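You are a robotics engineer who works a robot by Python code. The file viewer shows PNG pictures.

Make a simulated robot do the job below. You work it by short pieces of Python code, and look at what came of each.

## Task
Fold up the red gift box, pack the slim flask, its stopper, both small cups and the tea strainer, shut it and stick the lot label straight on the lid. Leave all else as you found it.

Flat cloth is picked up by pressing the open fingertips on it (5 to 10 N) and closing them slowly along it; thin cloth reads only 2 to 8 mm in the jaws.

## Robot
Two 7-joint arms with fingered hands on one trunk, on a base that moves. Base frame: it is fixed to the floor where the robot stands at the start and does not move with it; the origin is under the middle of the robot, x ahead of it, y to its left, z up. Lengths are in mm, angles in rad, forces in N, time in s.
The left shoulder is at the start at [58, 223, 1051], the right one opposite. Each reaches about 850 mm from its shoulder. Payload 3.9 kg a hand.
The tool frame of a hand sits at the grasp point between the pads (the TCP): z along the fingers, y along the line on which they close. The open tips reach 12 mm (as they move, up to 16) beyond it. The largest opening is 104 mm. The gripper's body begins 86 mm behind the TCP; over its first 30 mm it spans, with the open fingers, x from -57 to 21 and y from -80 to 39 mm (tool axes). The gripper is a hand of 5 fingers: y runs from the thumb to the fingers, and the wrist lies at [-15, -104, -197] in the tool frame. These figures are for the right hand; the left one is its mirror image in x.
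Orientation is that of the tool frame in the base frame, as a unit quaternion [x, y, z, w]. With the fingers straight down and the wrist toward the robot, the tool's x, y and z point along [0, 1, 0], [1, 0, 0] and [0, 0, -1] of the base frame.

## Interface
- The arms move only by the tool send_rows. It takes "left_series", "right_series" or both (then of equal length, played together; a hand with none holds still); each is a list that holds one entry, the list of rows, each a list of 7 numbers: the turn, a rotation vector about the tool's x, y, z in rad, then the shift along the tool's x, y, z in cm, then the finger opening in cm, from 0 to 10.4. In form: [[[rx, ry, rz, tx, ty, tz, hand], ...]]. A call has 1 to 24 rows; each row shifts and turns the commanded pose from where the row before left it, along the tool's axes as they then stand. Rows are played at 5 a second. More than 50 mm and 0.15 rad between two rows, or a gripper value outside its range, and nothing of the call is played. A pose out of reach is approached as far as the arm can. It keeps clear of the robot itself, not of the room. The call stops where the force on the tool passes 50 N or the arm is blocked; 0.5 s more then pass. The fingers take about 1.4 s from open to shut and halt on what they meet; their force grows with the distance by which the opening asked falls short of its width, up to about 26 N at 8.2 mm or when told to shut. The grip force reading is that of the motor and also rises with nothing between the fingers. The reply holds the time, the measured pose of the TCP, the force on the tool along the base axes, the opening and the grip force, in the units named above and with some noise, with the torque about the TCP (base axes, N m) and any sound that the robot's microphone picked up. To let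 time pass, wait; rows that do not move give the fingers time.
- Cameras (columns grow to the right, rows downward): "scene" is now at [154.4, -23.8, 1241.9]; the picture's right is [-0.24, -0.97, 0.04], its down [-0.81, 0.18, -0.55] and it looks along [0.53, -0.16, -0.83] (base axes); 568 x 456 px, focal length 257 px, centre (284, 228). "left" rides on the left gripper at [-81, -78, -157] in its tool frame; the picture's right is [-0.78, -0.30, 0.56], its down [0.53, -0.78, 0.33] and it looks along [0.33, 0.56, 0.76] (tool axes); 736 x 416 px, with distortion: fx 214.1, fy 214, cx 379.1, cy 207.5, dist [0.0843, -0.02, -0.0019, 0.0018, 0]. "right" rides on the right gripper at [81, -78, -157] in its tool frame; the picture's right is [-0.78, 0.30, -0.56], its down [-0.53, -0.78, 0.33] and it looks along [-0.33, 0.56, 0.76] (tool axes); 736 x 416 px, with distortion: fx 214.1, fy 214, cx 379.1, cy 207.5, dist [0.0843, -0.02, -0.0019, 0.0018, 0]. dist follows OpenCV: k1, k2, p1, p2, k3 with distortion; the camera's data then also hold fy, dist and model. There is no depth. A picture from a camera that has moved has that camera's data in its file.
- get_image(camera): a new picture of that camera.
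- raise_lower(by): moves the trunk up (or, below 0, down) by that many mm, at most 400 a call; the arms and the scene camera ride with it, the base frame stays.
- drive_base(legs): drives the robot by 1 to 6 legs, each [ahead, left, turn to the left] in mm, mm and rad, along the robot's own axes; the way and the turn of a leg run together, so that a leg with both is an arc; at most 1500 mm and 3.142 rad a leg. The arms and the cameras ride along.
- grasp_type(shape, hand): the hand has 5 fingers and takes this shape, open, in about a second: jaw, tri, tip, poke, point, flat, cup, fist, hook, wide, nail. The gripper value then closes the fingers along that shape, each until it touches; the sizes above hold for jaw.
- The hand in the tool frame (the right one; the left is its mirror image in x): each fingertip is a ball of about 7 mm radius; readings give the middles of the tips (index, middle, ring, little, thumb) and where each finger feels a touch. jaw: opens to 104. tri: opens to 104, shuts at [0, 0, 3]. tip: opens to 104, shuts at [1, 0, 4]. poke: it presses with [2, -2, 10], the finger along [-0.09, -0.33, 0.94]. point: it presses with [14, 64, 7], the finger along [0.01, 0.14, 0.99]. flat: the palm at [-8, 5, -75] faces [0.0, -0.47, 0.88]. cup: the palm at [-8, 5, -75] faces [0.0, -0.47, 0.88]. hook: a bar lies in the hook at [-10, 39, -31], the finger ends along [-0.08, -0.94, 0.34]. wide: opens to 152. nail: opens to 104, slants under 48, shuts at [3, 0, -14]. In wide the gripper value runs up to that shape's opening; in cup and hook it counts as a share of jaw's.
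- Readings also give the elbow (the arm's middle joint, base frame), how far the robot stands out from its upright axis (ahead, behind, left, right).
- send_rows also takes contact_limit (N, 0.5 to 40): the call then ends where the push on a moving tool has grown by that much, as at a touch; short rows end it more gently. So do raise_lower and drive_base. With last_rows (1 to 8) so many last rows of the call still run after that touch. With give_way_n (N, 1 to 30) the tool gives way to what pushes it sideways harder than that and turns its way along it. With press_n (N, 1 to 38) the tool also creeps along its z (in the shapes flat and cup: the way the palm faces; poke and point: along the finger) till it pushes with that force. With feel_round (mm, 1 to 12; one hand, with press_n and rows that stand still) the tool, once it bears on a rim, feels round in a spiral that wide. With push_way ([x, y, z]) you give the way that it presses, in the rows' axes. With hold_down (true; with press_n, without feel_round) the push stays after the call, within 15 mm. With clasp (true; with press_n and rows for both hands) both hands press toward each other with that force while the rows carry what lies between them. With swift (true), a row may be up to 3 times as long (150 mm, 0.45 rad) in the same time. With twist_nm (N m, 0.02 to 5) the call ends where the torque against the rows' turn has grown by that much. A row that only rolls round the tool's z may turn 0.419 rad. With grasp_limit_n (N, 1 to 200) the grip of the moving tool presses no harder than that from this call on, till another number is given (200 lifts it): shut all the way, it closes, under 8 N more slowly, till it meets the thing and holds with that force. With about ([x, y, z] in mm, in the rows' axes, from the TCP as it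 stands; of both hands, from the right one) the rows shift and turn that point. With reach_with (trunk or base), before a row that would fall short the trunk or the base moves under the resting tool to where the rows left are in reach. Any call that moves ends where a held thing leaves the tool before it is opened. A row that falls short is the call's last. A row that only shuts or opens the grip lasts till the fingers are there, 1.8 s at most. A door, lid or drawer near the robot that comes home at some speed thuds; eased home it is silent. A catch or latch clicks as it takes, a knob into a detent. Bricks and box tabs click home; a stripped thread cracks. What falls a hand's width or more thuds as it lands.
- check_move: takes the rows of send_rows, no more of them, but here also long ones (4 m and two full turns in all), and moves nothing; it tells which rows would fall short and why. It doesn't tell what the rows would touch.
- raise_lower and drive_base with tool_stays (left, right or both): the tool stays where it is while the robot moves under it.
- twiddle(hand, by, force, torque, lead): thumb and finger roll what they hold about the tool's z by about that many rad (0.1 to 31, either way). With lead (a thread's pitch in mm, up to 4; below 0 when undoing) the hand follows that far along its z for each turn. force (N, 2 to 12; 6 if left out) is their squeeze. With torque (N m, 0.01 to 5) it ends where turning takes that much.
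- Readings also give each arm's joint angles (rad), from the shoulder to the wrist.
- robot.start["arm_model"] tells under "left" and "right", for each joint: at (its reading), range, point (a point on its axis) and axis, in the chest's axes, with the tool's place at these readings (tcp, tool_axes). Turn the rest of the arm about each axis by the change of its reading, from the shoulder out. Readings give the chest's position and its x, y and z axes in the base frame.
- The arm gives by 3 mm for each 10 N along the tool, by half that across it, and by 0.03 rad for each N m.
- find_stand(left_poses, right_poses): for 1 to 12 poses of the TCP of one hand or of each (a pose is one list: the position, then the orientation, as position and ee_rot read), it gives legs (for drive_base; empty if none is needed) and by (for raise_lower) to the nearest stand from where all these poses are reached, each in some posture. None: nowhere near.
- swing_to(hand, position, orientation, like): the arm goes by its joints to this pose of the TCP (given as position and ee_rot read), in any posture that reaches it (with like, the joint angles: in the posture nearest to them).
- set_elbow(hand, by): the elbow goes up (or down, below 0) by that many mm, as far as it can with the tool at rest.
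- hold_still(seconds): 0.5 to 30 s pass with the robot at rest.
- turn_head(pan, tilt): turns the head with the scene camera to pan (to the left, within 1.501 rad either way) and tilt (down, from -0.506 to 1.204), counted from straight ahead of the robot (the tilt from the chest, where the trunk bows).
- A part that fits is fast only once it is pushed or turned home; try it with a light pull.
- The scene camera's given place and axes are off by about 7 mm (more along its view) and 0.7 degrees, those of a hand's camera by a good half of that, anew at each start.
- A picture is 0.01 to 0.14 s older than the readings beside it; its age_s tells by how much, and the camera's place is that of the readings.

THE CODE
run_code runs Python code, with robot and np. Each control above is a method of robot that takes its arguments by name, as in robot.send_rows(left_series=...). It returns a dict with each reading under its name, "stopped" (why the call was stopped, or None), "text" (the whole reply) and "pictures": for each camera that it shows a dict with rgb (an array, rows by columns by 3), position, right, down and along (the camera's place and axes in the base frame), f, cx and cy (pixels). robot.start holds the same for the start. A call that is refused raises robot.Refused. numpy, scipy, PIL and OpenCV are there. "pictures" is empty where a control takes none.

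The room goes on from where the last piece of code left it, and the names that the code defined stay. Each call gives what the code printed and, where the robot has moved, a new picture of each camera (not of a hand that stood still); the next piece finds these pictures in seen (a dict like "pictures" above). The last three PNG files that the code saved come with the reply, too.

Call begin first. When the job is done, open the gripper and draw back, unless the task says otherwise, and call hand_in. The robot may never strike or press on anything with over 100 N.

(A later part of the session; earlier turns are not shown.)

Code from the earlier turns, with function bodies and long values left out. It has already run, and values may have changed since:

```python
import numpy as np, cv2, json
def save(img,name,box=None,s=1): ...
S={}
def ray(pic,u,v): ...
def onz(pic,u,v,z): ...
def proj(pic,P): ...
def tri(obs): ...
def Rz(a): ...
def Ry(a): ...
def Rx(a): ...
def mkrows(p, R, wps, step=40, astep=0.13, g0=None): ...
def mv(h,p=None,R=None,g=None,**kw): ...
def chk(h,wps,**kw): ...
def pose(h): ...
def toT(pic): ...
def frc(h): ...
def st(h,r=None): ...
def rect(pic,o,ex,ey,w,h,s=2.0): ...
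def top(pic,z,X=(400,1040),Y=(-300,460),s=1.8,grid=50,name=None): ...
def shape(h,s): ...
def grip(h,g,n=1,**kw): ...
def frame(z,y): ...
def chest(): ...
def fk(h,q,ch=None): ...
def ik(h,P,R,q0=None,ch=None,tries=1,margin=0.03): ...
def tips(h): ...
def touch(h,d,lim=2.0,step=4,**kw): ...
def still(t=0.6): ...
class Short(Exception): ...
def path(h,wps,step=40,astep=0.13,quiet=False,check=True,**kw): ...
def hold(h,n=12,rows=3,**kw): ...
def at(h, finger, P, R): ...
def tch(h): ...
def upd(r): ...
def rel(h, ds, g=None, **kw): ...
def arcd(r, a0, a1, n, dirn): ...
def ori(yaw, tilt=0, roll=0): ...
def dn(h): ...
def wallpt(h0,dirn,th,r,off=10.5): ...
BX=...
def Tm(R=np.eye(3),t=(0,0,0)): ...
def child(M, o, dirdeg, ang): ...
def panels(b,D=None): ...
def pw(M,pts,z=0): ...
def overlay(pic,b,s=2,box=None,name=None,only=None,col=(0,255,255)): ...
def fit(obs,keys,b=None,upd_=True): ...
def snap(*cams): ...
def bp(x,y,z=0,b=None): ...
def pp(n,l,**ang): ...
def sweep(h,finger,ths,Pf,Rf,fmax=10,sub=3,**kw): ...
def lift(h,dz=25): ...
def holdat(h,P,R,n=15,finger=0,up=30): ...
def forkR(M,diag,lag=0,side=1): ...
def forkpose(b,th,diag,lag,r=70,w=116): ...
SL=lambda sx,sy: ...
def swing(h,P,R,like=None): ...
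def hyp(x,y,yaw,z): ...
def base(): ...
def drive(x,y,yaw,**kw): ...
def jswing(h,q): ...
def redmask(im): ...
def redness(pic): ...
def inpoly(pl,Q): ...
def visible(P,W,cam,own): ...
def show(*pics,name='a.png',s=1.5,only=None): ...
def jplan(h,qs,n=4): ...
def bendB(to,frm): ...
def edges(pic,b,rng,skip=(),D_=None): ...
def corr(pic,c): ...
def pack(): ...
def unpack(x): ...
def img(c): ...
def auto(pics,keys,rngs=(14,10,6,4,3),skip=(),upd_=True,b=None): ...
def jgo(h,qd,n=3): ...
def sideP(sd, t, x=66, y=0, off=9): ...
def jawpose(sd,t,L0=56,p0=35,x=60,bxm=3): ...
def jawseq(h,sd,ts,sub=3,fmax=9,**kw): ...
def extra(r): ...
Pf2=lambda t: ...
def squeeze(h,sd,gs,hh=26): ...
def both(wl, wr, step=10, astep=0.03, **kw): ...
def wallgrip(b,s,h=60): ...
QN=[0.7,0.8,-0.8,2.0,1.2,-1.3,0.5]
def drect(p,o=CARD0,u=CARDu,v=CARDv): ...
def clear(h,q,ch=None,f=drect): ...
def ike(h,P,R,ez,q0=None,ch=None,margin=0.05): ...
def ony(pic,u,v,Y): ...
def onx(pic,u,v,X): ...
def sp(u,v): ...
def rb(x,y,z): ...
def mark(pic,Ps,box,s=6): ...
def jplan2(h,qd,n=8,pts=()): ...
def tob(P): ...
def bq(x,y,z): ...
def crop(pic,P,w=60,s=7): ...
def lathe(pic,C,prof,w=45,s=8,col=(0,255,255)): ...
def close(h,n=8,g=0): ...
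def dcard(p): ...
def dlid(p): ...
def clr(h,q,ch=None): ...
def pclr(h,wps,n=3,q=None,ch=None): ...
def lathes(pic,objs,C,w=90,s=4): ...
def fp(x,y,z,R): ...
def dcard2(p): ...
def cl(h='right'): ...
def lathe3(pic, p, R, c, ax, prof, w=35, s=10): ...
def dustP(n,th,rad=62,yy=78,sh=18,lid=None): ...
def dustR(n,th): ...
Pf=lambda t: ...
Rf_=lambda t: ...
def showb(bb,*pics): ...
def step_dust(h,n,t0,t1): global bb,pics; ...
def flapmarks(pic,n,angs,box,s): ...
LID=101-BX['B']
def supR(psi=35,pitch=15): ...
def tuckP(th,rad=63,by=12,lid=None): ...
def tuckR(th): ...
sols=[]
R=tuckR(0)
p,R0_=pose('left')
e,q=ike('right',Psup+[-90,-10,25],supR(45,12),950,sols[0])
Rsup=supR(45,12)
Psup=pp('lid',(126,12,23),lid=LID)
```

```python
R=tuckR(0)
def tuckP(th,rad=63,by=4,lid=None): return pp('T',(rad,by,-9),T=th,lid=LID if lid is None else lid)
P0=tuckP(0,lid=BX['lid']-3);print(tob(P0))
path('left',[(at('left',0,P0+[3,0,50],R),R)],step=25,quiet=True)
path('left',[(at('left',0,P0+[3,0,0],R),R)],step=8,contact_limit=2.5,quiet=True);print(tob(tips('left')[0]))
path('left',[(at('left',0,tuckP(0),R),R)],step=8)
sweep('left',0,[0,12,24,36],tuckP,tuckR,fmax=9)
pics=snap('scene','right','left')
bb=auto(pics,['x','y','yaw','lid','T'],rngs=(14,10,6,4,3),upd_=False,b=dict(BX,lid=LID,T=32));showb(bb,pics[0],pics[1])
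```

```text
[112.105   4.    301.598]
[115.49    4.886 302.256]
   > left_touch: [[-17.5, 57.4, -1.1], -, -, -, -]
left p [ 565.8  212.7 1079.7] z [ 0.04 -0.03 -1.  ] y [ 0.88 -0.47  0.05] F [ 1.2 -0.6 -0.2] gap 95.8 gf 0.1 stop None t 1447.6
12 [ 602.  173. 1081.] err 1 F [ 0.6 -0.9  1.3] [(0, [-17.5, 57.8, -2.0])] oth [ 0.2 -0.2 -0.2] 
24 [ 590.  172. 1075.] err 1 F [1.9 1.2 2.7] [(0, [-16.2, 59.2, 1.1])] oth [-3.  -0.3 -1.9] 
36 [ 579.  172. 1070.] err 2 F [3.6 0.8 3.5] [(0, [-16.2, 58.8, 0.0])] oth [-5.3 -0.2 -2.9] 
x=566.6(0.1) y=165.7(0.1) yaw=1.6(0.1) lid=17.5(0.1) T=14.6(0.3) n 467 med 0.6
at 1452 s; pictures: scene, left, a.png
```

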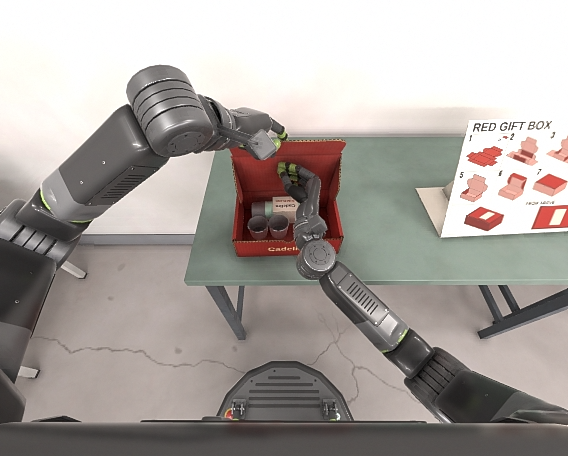

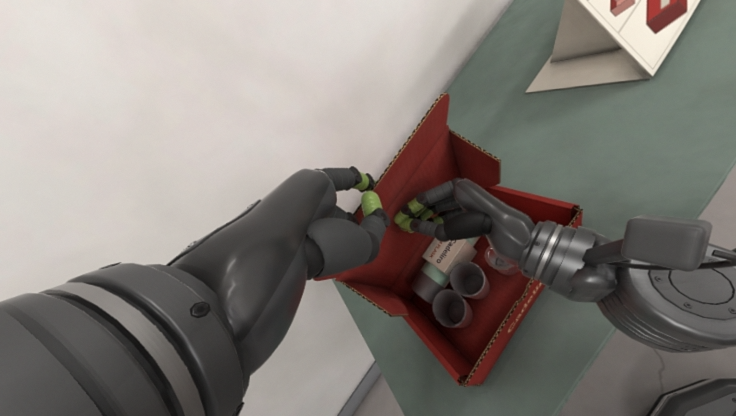

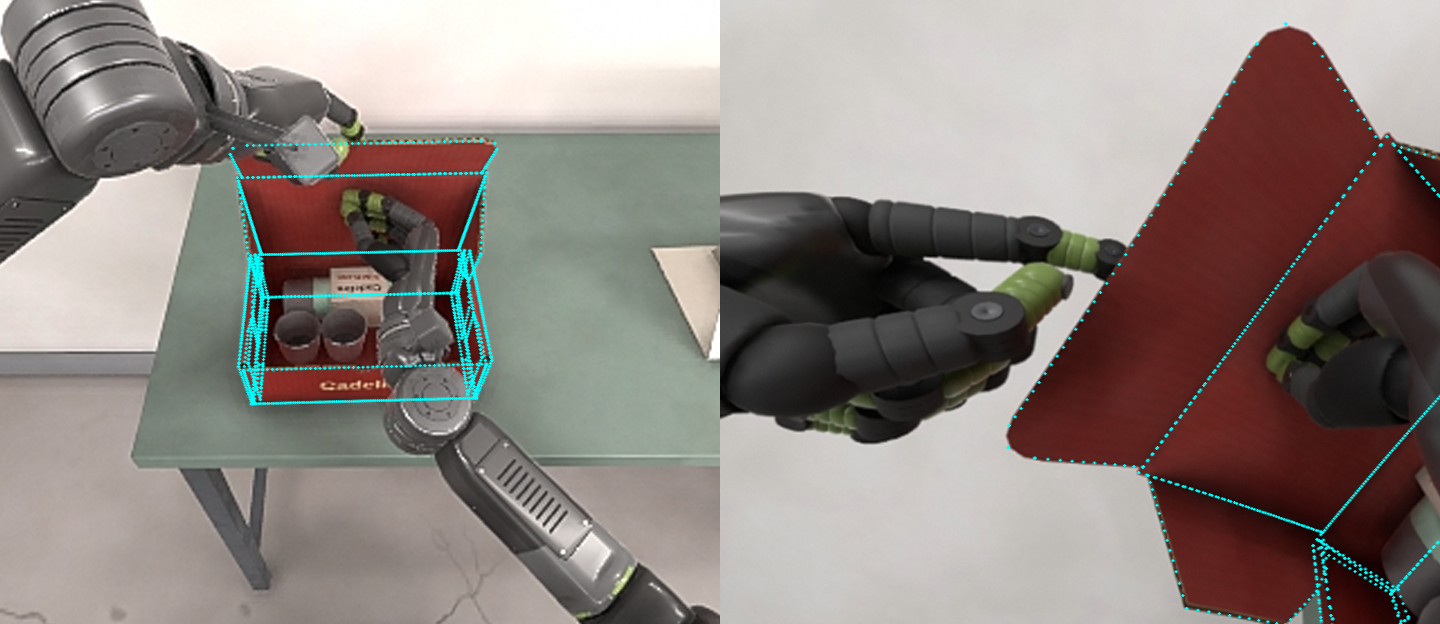

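```python
rel('right',[(2.75,0,0)]*4);still(0.5);print(frc('left').round(1),frc('right').round(1))
def meas(T0,lid0,keys=('x','y','yaw','lid','T')):
    global pics,bb
    pics=snap('scene','right','left')
    bb=auto(pics,list(keys),rngs=(14,10,6,4,3),upd_=False,b=dict(BX,lid=lid0,T=T0))
    BX.update(x=bb['x'],y=bb['y'],yaw=bb['yaw'])
    M=panels(bb)['T'][0];print('finger in tuck frame',((tips('left')[0]-M[:3,3])@M[:3,:3]).round(0))
meas(30,13)
LID=bb['lid']
sweep('left',0,[bb['T'],bb['T']+12,bb['T']+24,65],tuckP,tuckR,fmax=9)
meas(62,LID);showb(bb,pics[0],pics[1])
```

```text
[ 4.6  0.1 -0.2] [-5.9  0.5 -2.5]
x=585.8(0.1) y=167.5(0.2) yaw=1.5(0.1) lid=21.0(0.1) T=17.5(0.3) n 428 med 0.7
finger in tuck frame [64.  4. -7.]
29.48129664583163 [ 570.  173. 1061.] err 3 F [ 5.6  1.5 -0.2] [(0, [-14.4, 60.2, 2.2])] oth [-5.7 -1.  -3.3] 
41.481296645831634 [ 562.  171. 1052.] err 2 F [4.6 2.  2. ] [(0, [-14.9, 59.0, 4.7])] oth [-5.6 -1.4 -4.6] 
65 [ 549.  170. 1027.] err 3 F [4.1 0.6 3.6] [(0, [-14.9, 59.9, 4.2])] oth [-5.4 -0.6 -4.5] 
x=596.0(0.2) y=165.9(0.2) yaw=0.1(0.1) lid=25.1(0.1) T=55.2(0.4) n 406 med 0.8
finger in tuck frame [67.  4. -7.]
at 1457 s; pictures: scene, right, left, a.png
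```

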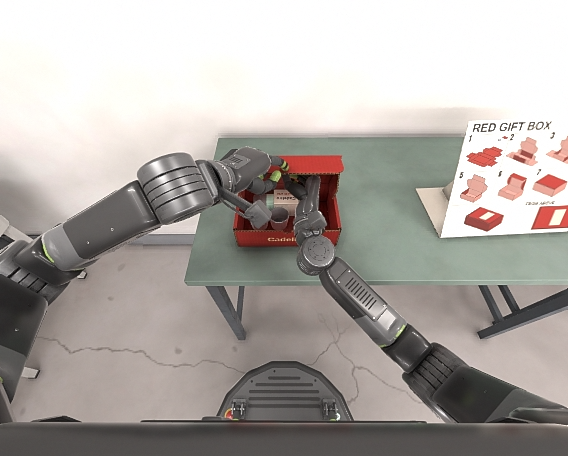

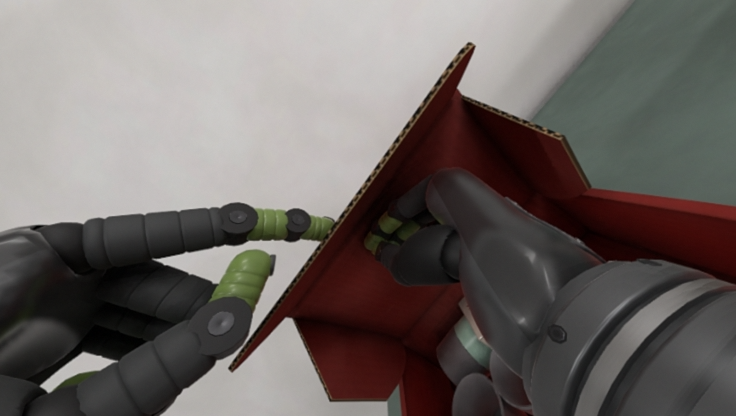

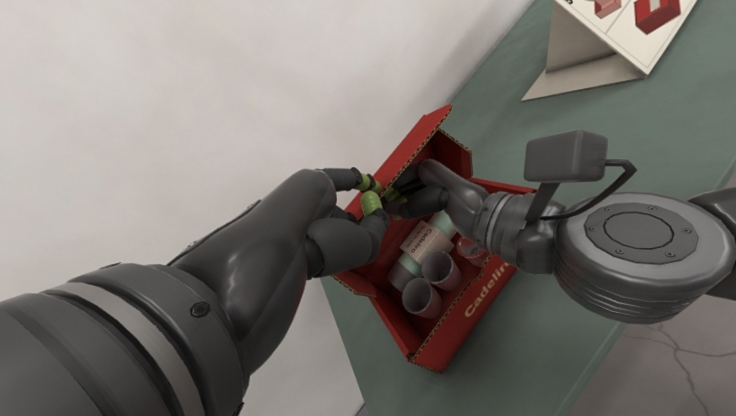

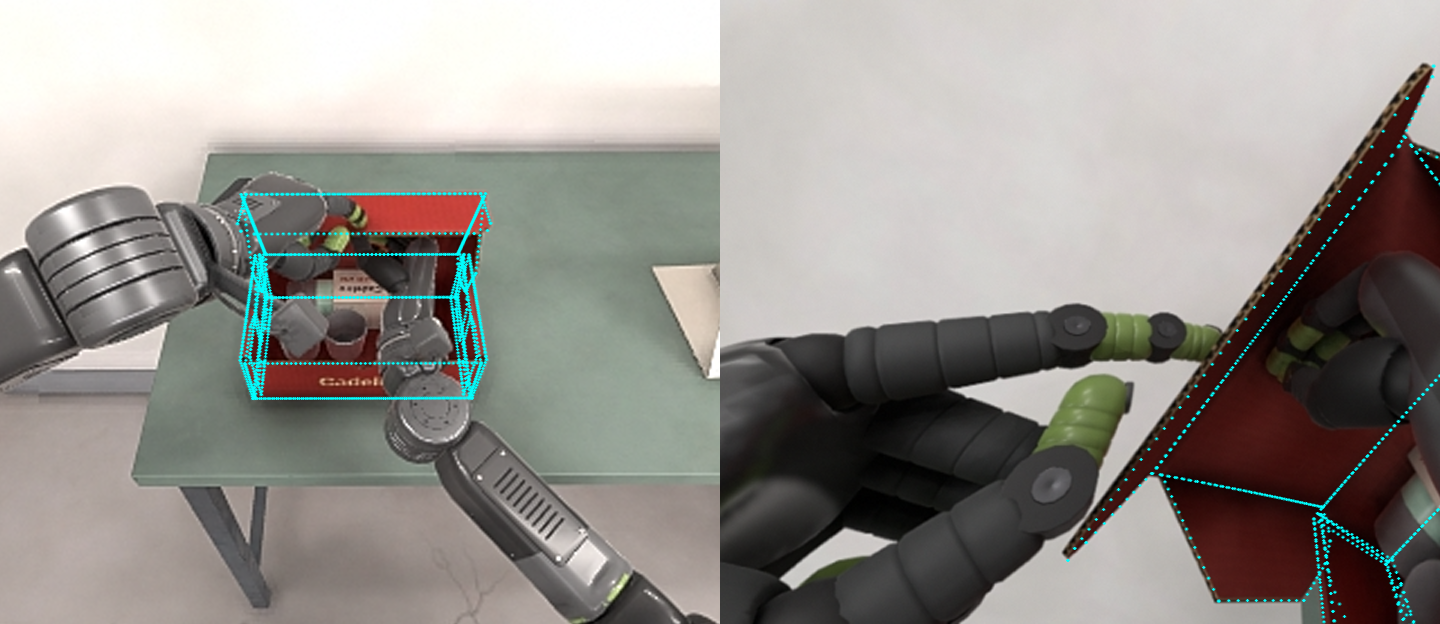

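```python
LID=25.0
sweep('left',0,[57,65,73],lambda t:tuckP(t,rad=np.interp(t,[57,73],[66,60])),lambda t:tuckR(max(t,65)),fmax=9)
meas(70,LID)
rel('right',[(-2,0,-3)]*4);still(0.6);print(frc('left').round(1),frc('right').round(1))
meas(70,LID);showb(bb,pics[0],pics[1])
```

```text
65 [ 551.  171. 1019.] err 2 F [1.7 0.2 4.7] [(0, [-14.0, 59.4, 4.6])] oth [-3.1 -0.4 -3.3] 
73 [ 553.  168. 1009.] err 2 F [0.8 0.  3.3] [(0, [-12.7, 59.9, 3.8])] oth [-3.3 -0.  -1.9] 
x=597.0(0.2) y=165.5(0.2) yaw=0.0(0.2) lid=24.4(0.1) T=72.6(0.3) n 445 med 0.9
finger in tuck frame [63.  3. -7.]
[-2.   1.4  2.5] [-0.5  0.   0.1]
x=596.3(0.2) y=165.2(0.2) yaw=-0.2(0.1) lid=24.2(0.1) T=72.7(0.3) n 489 med 0.8
finger in tuck frame [62.  2. -8.]
at 1462 s; pictures: scene, right, left, a.png
```

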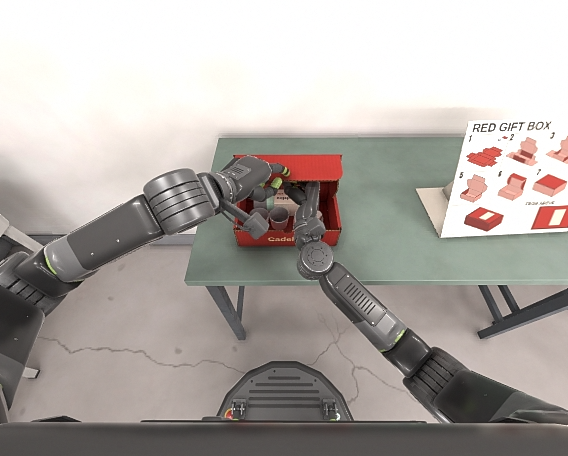

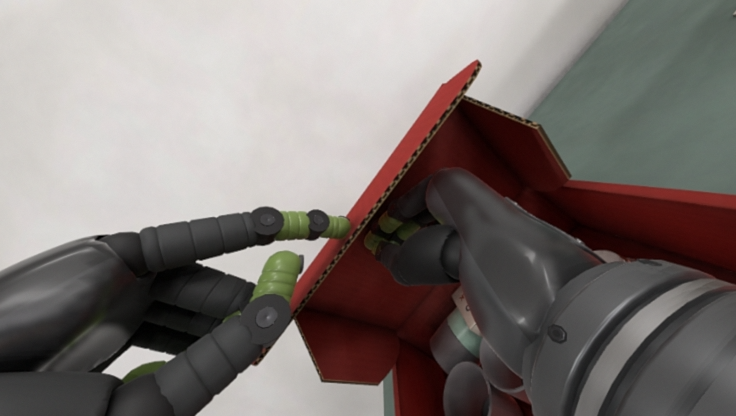

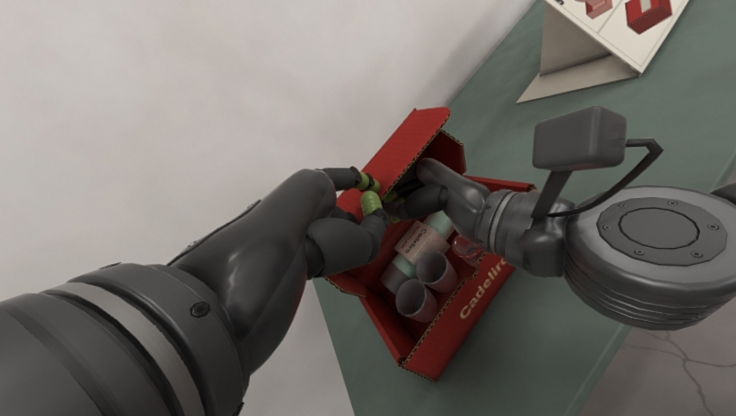

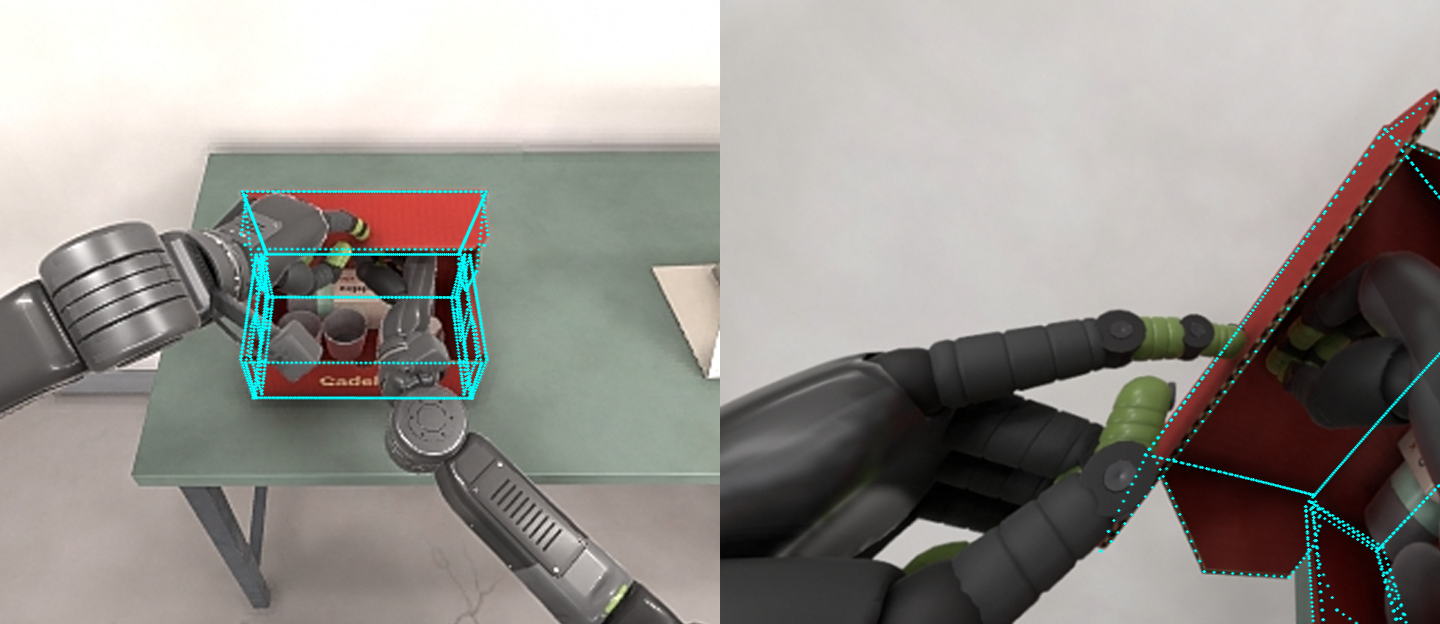

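```python
p,R=pose('right')
path('right',[(p+[-85,-35,-3],R),(p+[-110,-110,10],R)],step=12,contact_limit=3)
print(S['right_joint angles'],S['right_elbow'],frc('left').round(1))
Rtop=ori(45,10,0)
Pw=np.array([520,-60,1000.])
e,qd=ike('right',Pw,Rtop,1050,QN);print(e,qd.round(2));jplan2('right',qd,6)
print(chk('right',[(Pw,Rtop)]).split('\n')[0])
```

```text
> left_touch: [[-12.0, 60.8, 5.2], -, -, -, -]
right p [494.3  69.5 978.4] z [0.67 0.72 0.15] y [ 0.71 -0.69  0.14] F [ 0.6 -0.2  0.1] gap 0.1 gf 25.7 stop None t 1470.0
[-0.026, 0.555, -0.649, 2.135, 1.812, 0.632, 0.014] [90.8, -205.8, 894.4] [-1.   0.3  2.3]
6.4615163630936734e-06 [ 0.71  1.   -0.44  1.99  1.37 -1.21 -0.12]
[493.  71. 980.] z [0.67 0.72 0.15] el [  75. -212.  896.] wr [289.   0. 921.] []
[ 498.  104. 1009.] z [0.47 0.88 0.04] el [ 109. -233.  911.] wr [329. -27. 945.] []
[ 497.  121. 1015.] z [ 0.29  0.94 -0.18] el [ 140. -254.  932.] wr [364. -55. 978.] []
[ 498.  114. 1006.] z [ 0.19  0.87 -0.45] el [ 165. -273.  958.] wr [ 394.  -83. 1018.] []
[505.  80. 993.] z [ 0.14  0.69 -0.71] el [ 185. -290.  987.] wr [ 417. -112. 1066.] []
[515.  20. 988.] z [ 0.14  0.43 -0.89] el [ 198. -307. 1018.] wr [ 430. -140. 1119.] []
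[ 520.  -60. 1000.] z [ 0.12  0.12 -0.98] el [ 205. -321. 1050.] wr [ 434. -168. 1176.] []
every row is in reach
at 1470 s; pictures: scene, right
```

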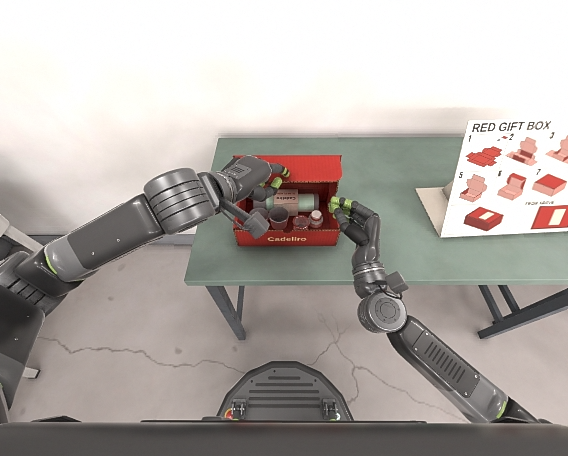

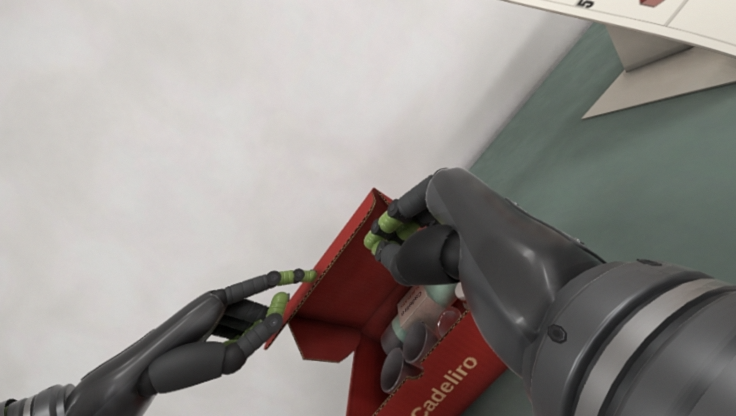

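```python
path('right',[(np.array([490,-20,985.]),Rsup)],step=20,quiet=True)
path('right',[(np.array([520,-70,1000.]),ori(45,10,0))],step=15,astep=0.1);print(S['right_joint angles'],S['right_elbow'])
meas(73,24)
def cP(lid,T,rad=61): return pp('T',(rad,2,-7.5),T=T,lid=lid)
def cR(lid,T): return ori(BX['yaw']-np.interp(lid+T,[97,165],[30,12]),np.interp(lid+T,[97,165],[21,56]),0)
q=np.array(S['left_joint angles'])
for lid,T in((24,73),(26,82),(36,85),(48,88),(56,98),(62,104),(66,104)):
    R=cR(lid,T);P=at('left',0,cP(lid,T),R);e,q=ik('left',P,R,q);print(lid,T,tob(cP(lid,T)).round(0),'%.2f'%e,q.round(2),clr('left',q).split('|')[1],fk('left',q)[2][5].round(0))
```

```text
> left_touch: [[-12.7, 60.9, 5.4], -, -, -, -]
   > left_touch: [[-14.3, 60.8, 4.4], -, -, -, -]
right p [ 518.6  -68.6 1000.4] z [ 0.13  0.12 -0.98] y [0.7  0.69 0.18] F [-0.1  1.1  0.1] gap 0.1 gf 25.5 stop None t 1477.3
[2.389, 1.121, -2.543, 1.997, -1.194, 0.414, 2.911] [227.6, -323.9, 1271.4]
x=596.5(0.1) y=164.2(0.1) yaw=0.1(0.1) lid=25.3(0.1) T=73.7(0.3) n 755 med 1.0
finger in tuck frame [ 59.   3. -10.]
24 73 [-41.   2. 228.] 0.00 [ 0.92  0.61 -0.97  2.23  0.48 -1.29  0.78]  box w278 f278 h165 c287 k93 el [301.0, 571.0, 1011.0] [ 374.  304. 1134.]
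26 82 [-45.   2. 214.] 0.00 [ 0.8   0.61 -1.    2.27  0.24 -1.23  0.86]  box w280 f280 h166 c267 k91 el [278.0, 570.0, 985.0] [ 354.  299. 1097.]
36 85 [-66.   2. 187.] 0.00 [ 0.6   0.6  -1.05  2.3  -0.12 -1.15  0.97]  box w264 f264 h166 c250 k75 el [237.0, 568.0, 948.0] [ 316.  291. 1042.]
48 88 [-83.   2. 151.] 0.00 [ 0.4   0.58 -1.11  2.23 -0.57 -1.03  1.14]  box w252 f252 h141 c236 k46 el [187.0, 560.0, 915.0] [284. 279. 972.]
56 98 [-83.   2. 121.] 0.00 [ 0.3   0.52 -1.17  2.03 -1.02 -0.97  1.45]  box w240 f240 h120 c218 k30 el [161.0, 542.0, 895.0] [273. 260. 900.]
62 104 [-80.   2. 100.] 0.00 [ 0.28  0.46 -1.21  1.87 -1.27 -1.    1.66]  box w238 f238 h113 c211 k25 el [157.0, 526.0, 887.0] [272. 247. 854.]
66 104 [-81.   2.  89.] 0.00 [ 0.27  0.46 -1.22  1.84 -1.31 -1.    1.7 ]  box w240 f240 h114 c213 k27 el [156.0, 524.0, 886.0] [271. 247. 843.]
at 1477 s; pictures: scene, right, left
```

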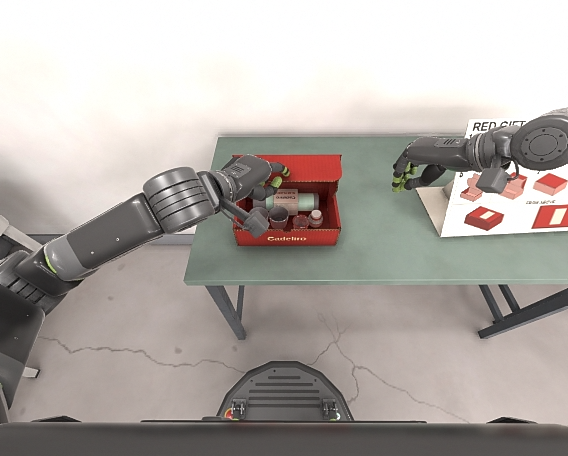

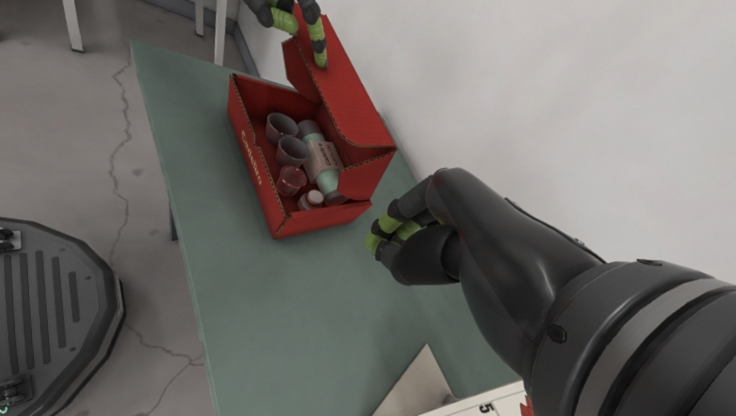

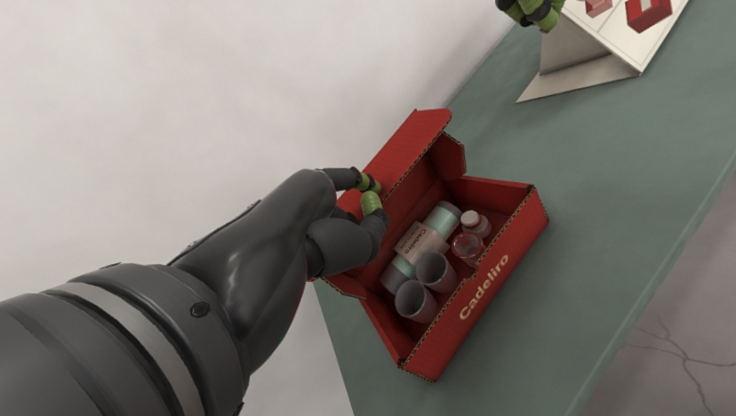

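```python
e,qd=ike('right',np.array([470,-60,1030.]),ori(30,10,0),1060,QN);print(qd.round(2));jplan2('right',qd,10)
```

```text
[ 0.63  1.09 -0.3   2.29  1.19 -1.31  0.34]
[ 518.  -67. 1002.] z [ 0.13  0.12 -0.98] el [ 195. -339. 1275.] wr [ 430. -175. 1177.] []
[ 528.    5. 1042.] z [ 0.25  0.34 -0.91] el [ 212. -337. 1257.] wr [ 432. -145. 1177.] []
[ 540.   52. 1088.] z [ 0.37  0.5  -0.78] el [ 225. -336. 1237.] wr [ 430. -120. 1178.] []
[ 555.   73. 1131.] z [ 0.49  0.58 -0.65] el [ 234. -335. 1215.] wr [ 425. -102. 1180.] []
[ 573.   71. 1160.] z [ 0.59  0.58 -0.56] el [ 239. -334. 1191.] wr [ 419.  -90. 1184.] []
[ 588.   52. 1169.] z [ 0.67  0.5  -0.55] el [ 240. -333. 1166.] wr [ 412.  -85. 1188.] []
[ 594.   26. 1157.] z [ 0.68  0.4  -0.61] el [ 236. -333. 1142.] wr [ 404.  -86. 1193.] []
[ 587.   -2. 1129.] z [ 0.63  0.3  -0.72] el [ 228. -334. 1119.] wr [ 395.  -94. 1198.] []
[ 563.  -25. 1093.] z [ 0.5   0.22 -0.84] el [ 215. -335. 1097.] wr [ 385. -106. 1201.] []
[ 523.  -44. 1058.] z [ 0.33  0.15 -0.93] el [ 199. -336. 1077.] wr [ 373. -122. 1204.] []
[ 470.  -60. 1030.] z [ 0.15  0.09 -0.98] el [ 179. -337. 1060.] wr [ 359. -142. 1206.] []
at 1477 s; pictures: none, as the robot has not moved
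```

```python
path('right',[(np.array([490,-120,1020.]),ori(45,10,0))],step=20,quiet=True)
e,qd=ike('right',np.array([470,-100,1030.]),ori(30,10,0),1060,QN);jgo('right',qd,4)
path('right',[(np.array([520,-70,1000.]),ori(45,10,0))],step=20);print(S['right_joint angles'])
def cgo(seq,sub=3):
    for (l0,t0),(l1,t1) in zip(seq[:-1],seq[1:]):
        sweep('left',0,[0,1],lambda s:cP(l0+(l1-l0)*s,t0+(t1-t0)*s),lambda s:cR(l0+(l1-l0)*s,t0+(t1-t0)*s),fmax=9,sub=sub)
cgo([(25,74),(27,82),(36,85)])
meas(85,36)
cgo([(36,85),(46,87)],4)
meas(87,46);showb(bb,pics[0],pics[1])
```

```text
> left_touch: [[-13.1, 61.6, 4.9], -, -, -, -]
right p [ 469.5 -100.4 1032.3] z [ 0.15  0.09 -0.98] y [0.85 0.49 0.18] F [-0.4  0.1 -0.5] gap 0.1 gf 25.7 stop None t 1484.8
[0.463, 1.147, -0.106, 2.244, 1.286, -1.278, 0.216]
   > left_touch: [[-13.0, 60.6, 4.7], -, -, -, -]
right p [519.4 -69.2 999.7] z [ 0.12  0.12 -0.98] y [0.7  0.69 0.17] F [ 0.7 -0.9  0.1] gap 0.1 gf 25.6 stop None t 1486.3
[0.651, 0.949, -0.323, 1.993, 1.347, -1.285, -0.148]
1 [548. 167. 995.] err 2 F [-0.5  0.2  2.5] [(0, [-13.1, 61.9, 4.6])] oth [-0.6  0.4  0.3] 
1 [529. 166. 969.] err 2 F [-0.7  0.4  1.8] [(0, [-11.6, 62.3, 4.7])] oth [ 0.   0.  -1.1] 
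x=596.3(0.1) y=165.5(0.2) yaw=0.3(0.1) lid=37.8(0.1) T=81.6(0.4) n 648 med 0.9
finger in tuck frame [57.  1. -7.]
1 [516. 168. 939.] err 1 F [-2.  -0.5  3. ] [(0, [-11.3, 67.3, 4.6])] oth [ 0.7 -0.6  0.2] 
x=595.7(0.1) y=165.4(0.2) yaw=0.4(0.1) lid=47.6(0.1) T=86.0(0.6) n 587 med 1.0
finger in tuck frame [56.  3. -8.]
at 1490 s; pictures: scene, left, a.png
```

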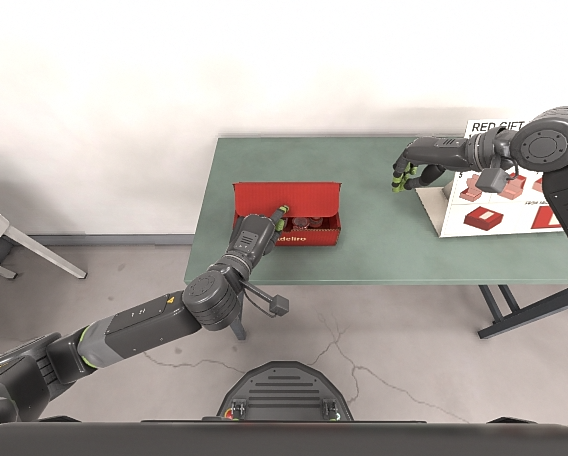

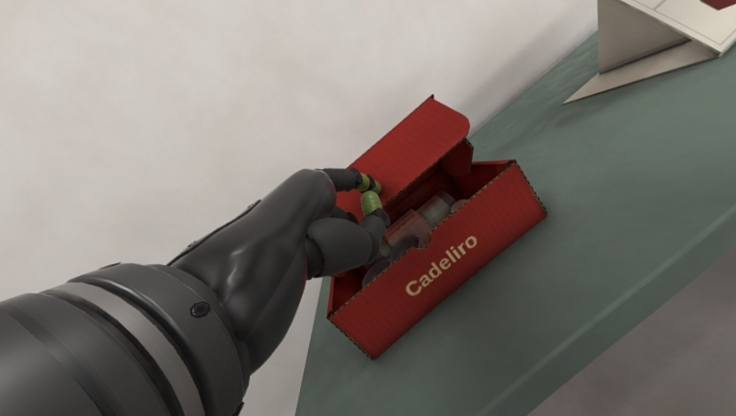

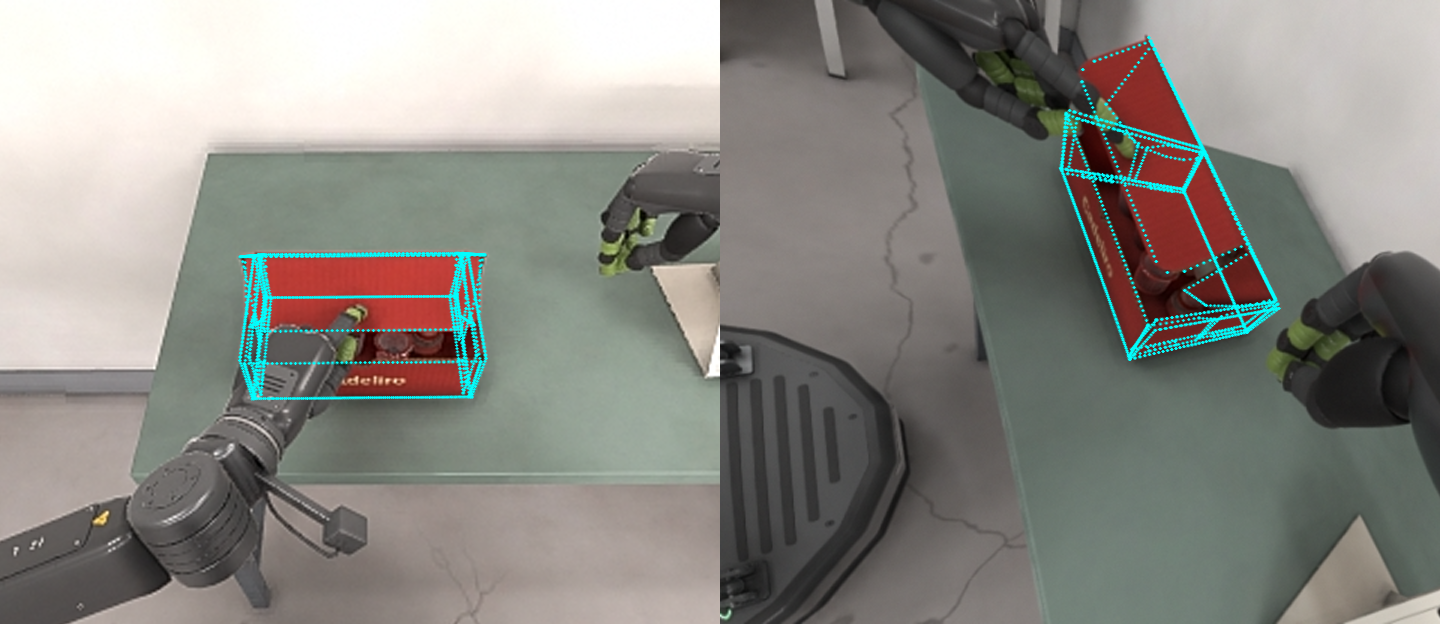

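```python
def cP(lid,T,rad=55.5): return pp('T',(rad,2,-7.5),T=T,lid=lid)
cgo([(47.6,86),(53,94),(57.5,102)],3)
meas(101,58,keys=('x','y','yaw','B','F','lid','T'))
def tipb(b):
    M=panels(b)['T'][0];return tob(pw(M,[(74.7,0,-1.5)])[0]).round(1),tob(pw(panels(b)['F'][0],[(80,0,1.5)])[0]).round(1)
print('tuck tip, wall inner top',tipb(bb));showb(bb,pics[0],pics[1])
```

```text
1 [514. 166. 917.] err 2 F [-2.7 -0.2  2.3] [(0, [-10.8, 67.7, 5.5])] oth [ 0.4 -0.5  0.6] 
1 [517. 167. 903.] err 2 F [-2.2  0.7  2. ] [(0, [-11.6, 68.4, 5.5])] oth [ 0.8 -0.5  0. ] 
x=606.2(0.1) y=166.1(0.2) yaw=-0.2(0.1) B=89.6(0.1) F=86.6(0.2) lid=57.6(0.1) T=91.4(0.5) n 670 med 0.9
finger in tuck frame [58.  1. -8.]
tuck tip, wall inner top (array([-92.4,  -0. , 103.8]), array([-85.2,  -0. ,  80. ]))
at 1493 s; pictures: scene, left, a.png
```

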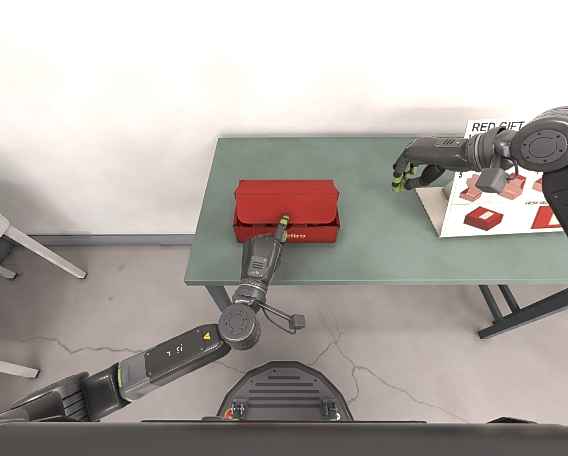

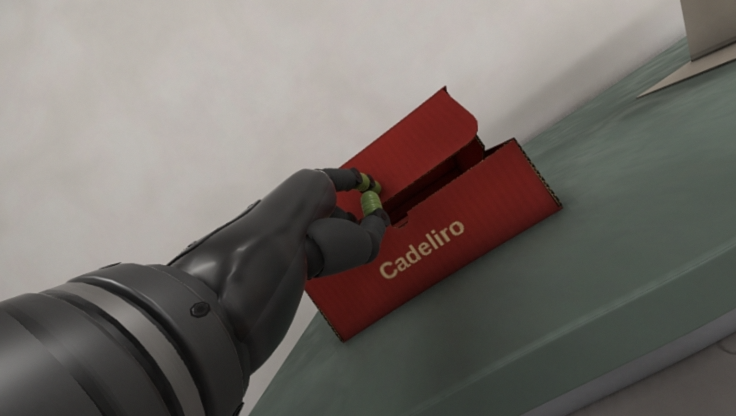

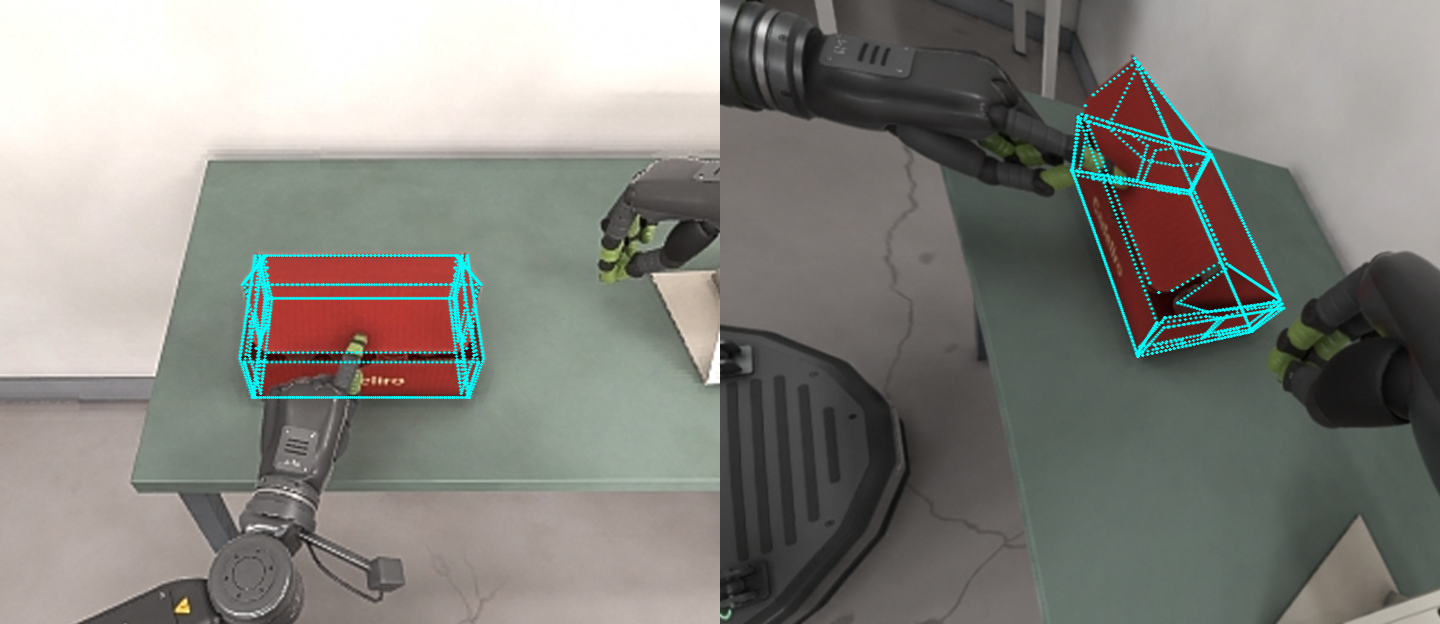

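```python
BX.update(B=bb['B'],F=bb['F'],lid=bb['lid'],T=bb['T'])
Rtop=ori(BX['yaw']+70,0,12)
print(Rtop[:,2].round(2))
Pt=pp('lid',(118,-45,-9));nl=-panels(BX)['lid'][0][:3,2];print(tob(Pt),nl)
W=[(at('right',0,Pt+[0,-60,70],Rtop),Rtop),(at('right',0,Pt+nl*25,Rtop),Rtop)];pclr('right',W,2)
path('right',W,step=20,quiet=True)
path('right',[(at('right',0,Pt+nl*2,Rtop),Rtop)],step=4,contact_limit=2.0);print(frc('left').round(1),tch('right'))
meas(91,58,keys=('x','y','yaw','B','lid','T'));print(tipb(bb))
```

```text
[-0.2   0.07 -0.98]
[-11.746 -45.    151.462] [ 0.542 -0.002  0.841]
[ 560.   -7. 1003.] 0.00 card w269 f269 h258 c346 k245 | box w296 f294 h175 c251 k75 el [294.0, -247.0, 1034.0]
[ 602.   54. 1005.] 0.00 card w262 f256 h262 c336 k268 | box w276 f248 h170 c233 k73 el [362.0, -165.0, 1068.0]
[608.  84. 980.] 0.00 card w270 f264 h270 c347 k290 | box w245 f218 h150 c204 k56 el [366.0, -146.0, 1060.0]
[615. 114. 956.] 0.00 card w284 f276 h284 c363 k314 | box w217 f188 h133 c178 k39 el [369.0, -124.0, 1053.0]
   > left_touch: [[-11.0, 68.3, 6.0], -, -, -, -]
   > left_touch: [[-10.8, 67.7, 5.5], -, -, -, -]
right p [602.6 112.2 936.2] z [-0.2   0.07 -0.98] y [ 0.34  0.94 -0.  ] F [ 0.4 -0.7 -0.4] gap 0.1 gf 26.1 stop None t 1497.9
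[-0.4 -1.4  1.7] None
x=607.0(0.2) y=165.8(0.2) yaw=-0.1(0.1) B=89.4(0.1) lid=58.5(0.1) T=92.2(0.2) n 530 med 0.7
finger in tuck frame [57.  1. -8.]
(array([-91.4,   0. , 101.3]), array([-85.2,  -0. ,  80. ]))
at 1498 s; pictures: scene, right, left
```

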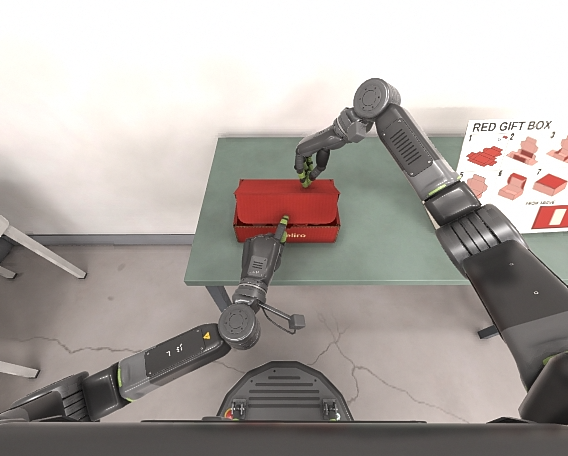

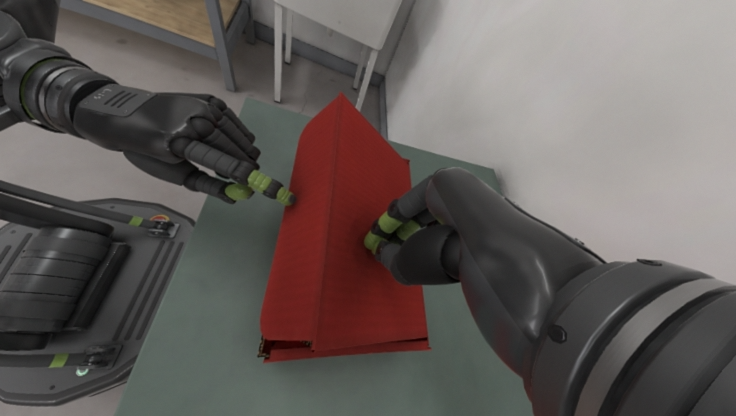

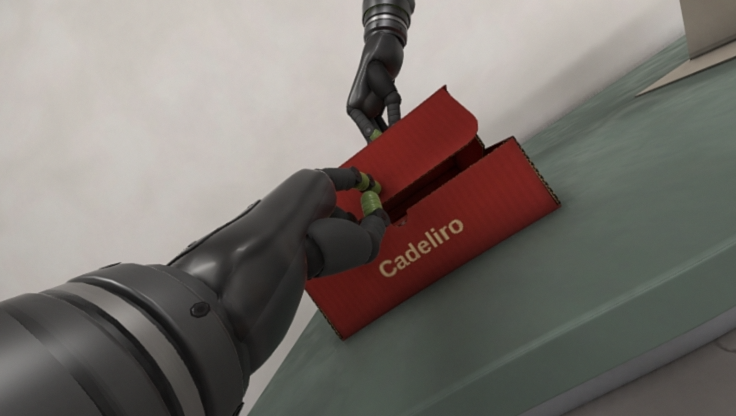

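```python
rel('right',[-nl*2]*3);still(0.5);print(tch('right'),frc('right').round(1),frc('left').round(1))
rel('left',[(2.6,0,-0.9)]*4);still(0.5);print(tch('right'),frc('right').round(1),frc('left').round(1))
meas(100,60,keys=('x','y','yaw','B','lid','T'));print(tipb(bb))
```

```text
None [1.9 0.7 1.3] [-2.6 -0.3  0.4]
None [0.8 0.1 0.6] [-3.  -0.2  1. ]
x=616.2(0.2) y=164.2(0.2) yaw=-2.2(0.1) B=89.3(0.1) lid=62.8(0.1) T=91.6(0.2) n 494 med 0.9
finger in tuck frame [49.  0. -8.]
(array([-93.1,  -0. ,  88.7]), array([-85.2,   0. ,  80. ]))
at 1501 s; pictures: scene, right, left
```

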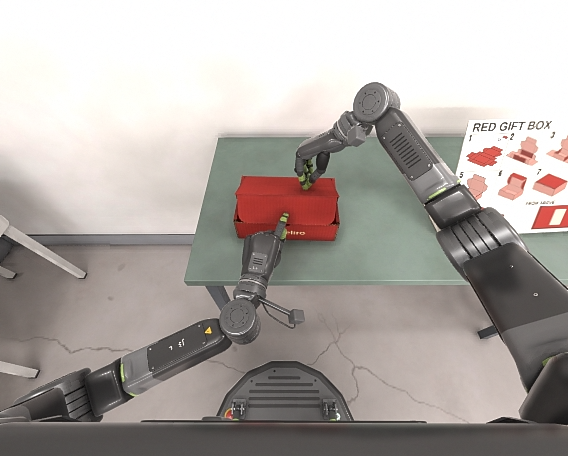

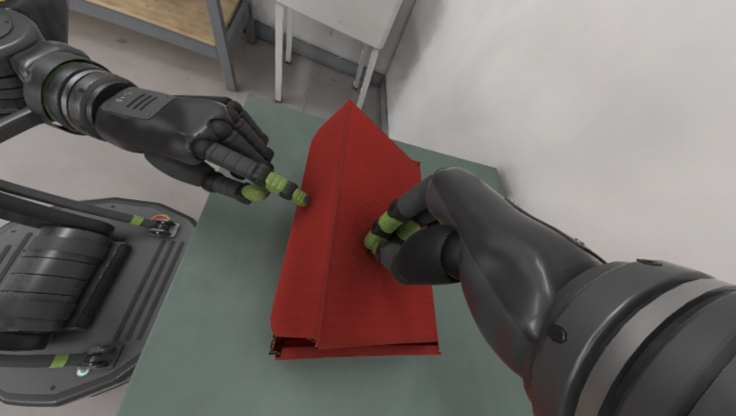

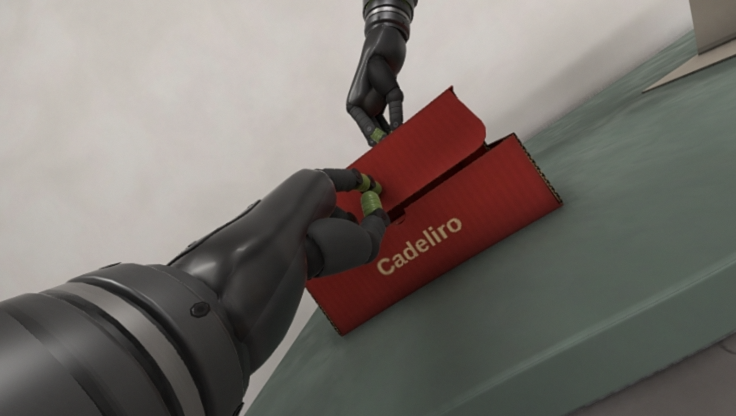

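```python
BX.update(B=bb['B'],lid=bb['lid'],T=bb['T'])
p,R=pose('right');path('right',[(p+[5,0,15],R),(p+[10,-60,70],R)],step=10,quiet=True);print(frc('left').round(1))
pl0=pose('left')[0]
drive(70,165,20,tool_stays='left');st('left');st('right');print(pose('left')[0]-pl0,S['left_joint angles'])
upd(robot.turn_head(pan=-np.radians(base()[2]),tilt=0.9))
meas(92,62,keys=('x','y','yaw','B','lid','T'));print(tipb(bb))
```

```text
> left_touch: [[-11.1, 68.4, 5.2], -, -, -, -]
[-2.6  0.   0.8]
base [ 66.7 163.7  20.8] None
left p [496.8 192.6 846.3] z [ 0.78 -0.17 -0.6 ] y [ 0.59 -0.13  0.8 ] F [-1.6  0.5  1.6] gap 96.3 gf 0.1 stop None t 1508.0
right p [626.2 251.1 999.3] z [-0.21 -0.01 -0.98] y [-0.02  1.   -0.  ] F [-0.  -0.1  0.3] gap 0.1 gf 25.6 stop None t 1508.0
[ 1.189  2.208 -0.5  ] [0.374, 0.272, -1.246, 1.798, -1.073, -0.684, 1.456]
x=621.8(0.2) y=164.9(0.2) yaw=-2.3(0.2) B=89.5(0.1) lid=62.8(0.1) T=83.8(0.2) n 482 med 0.8
finger in tuck frame [51.  2. -4.]
(array([-102.2,    0. ,   93.2]), array([-85.2,  -0. ,  80. ]))
at 1509 s; pictures: scene, right
```

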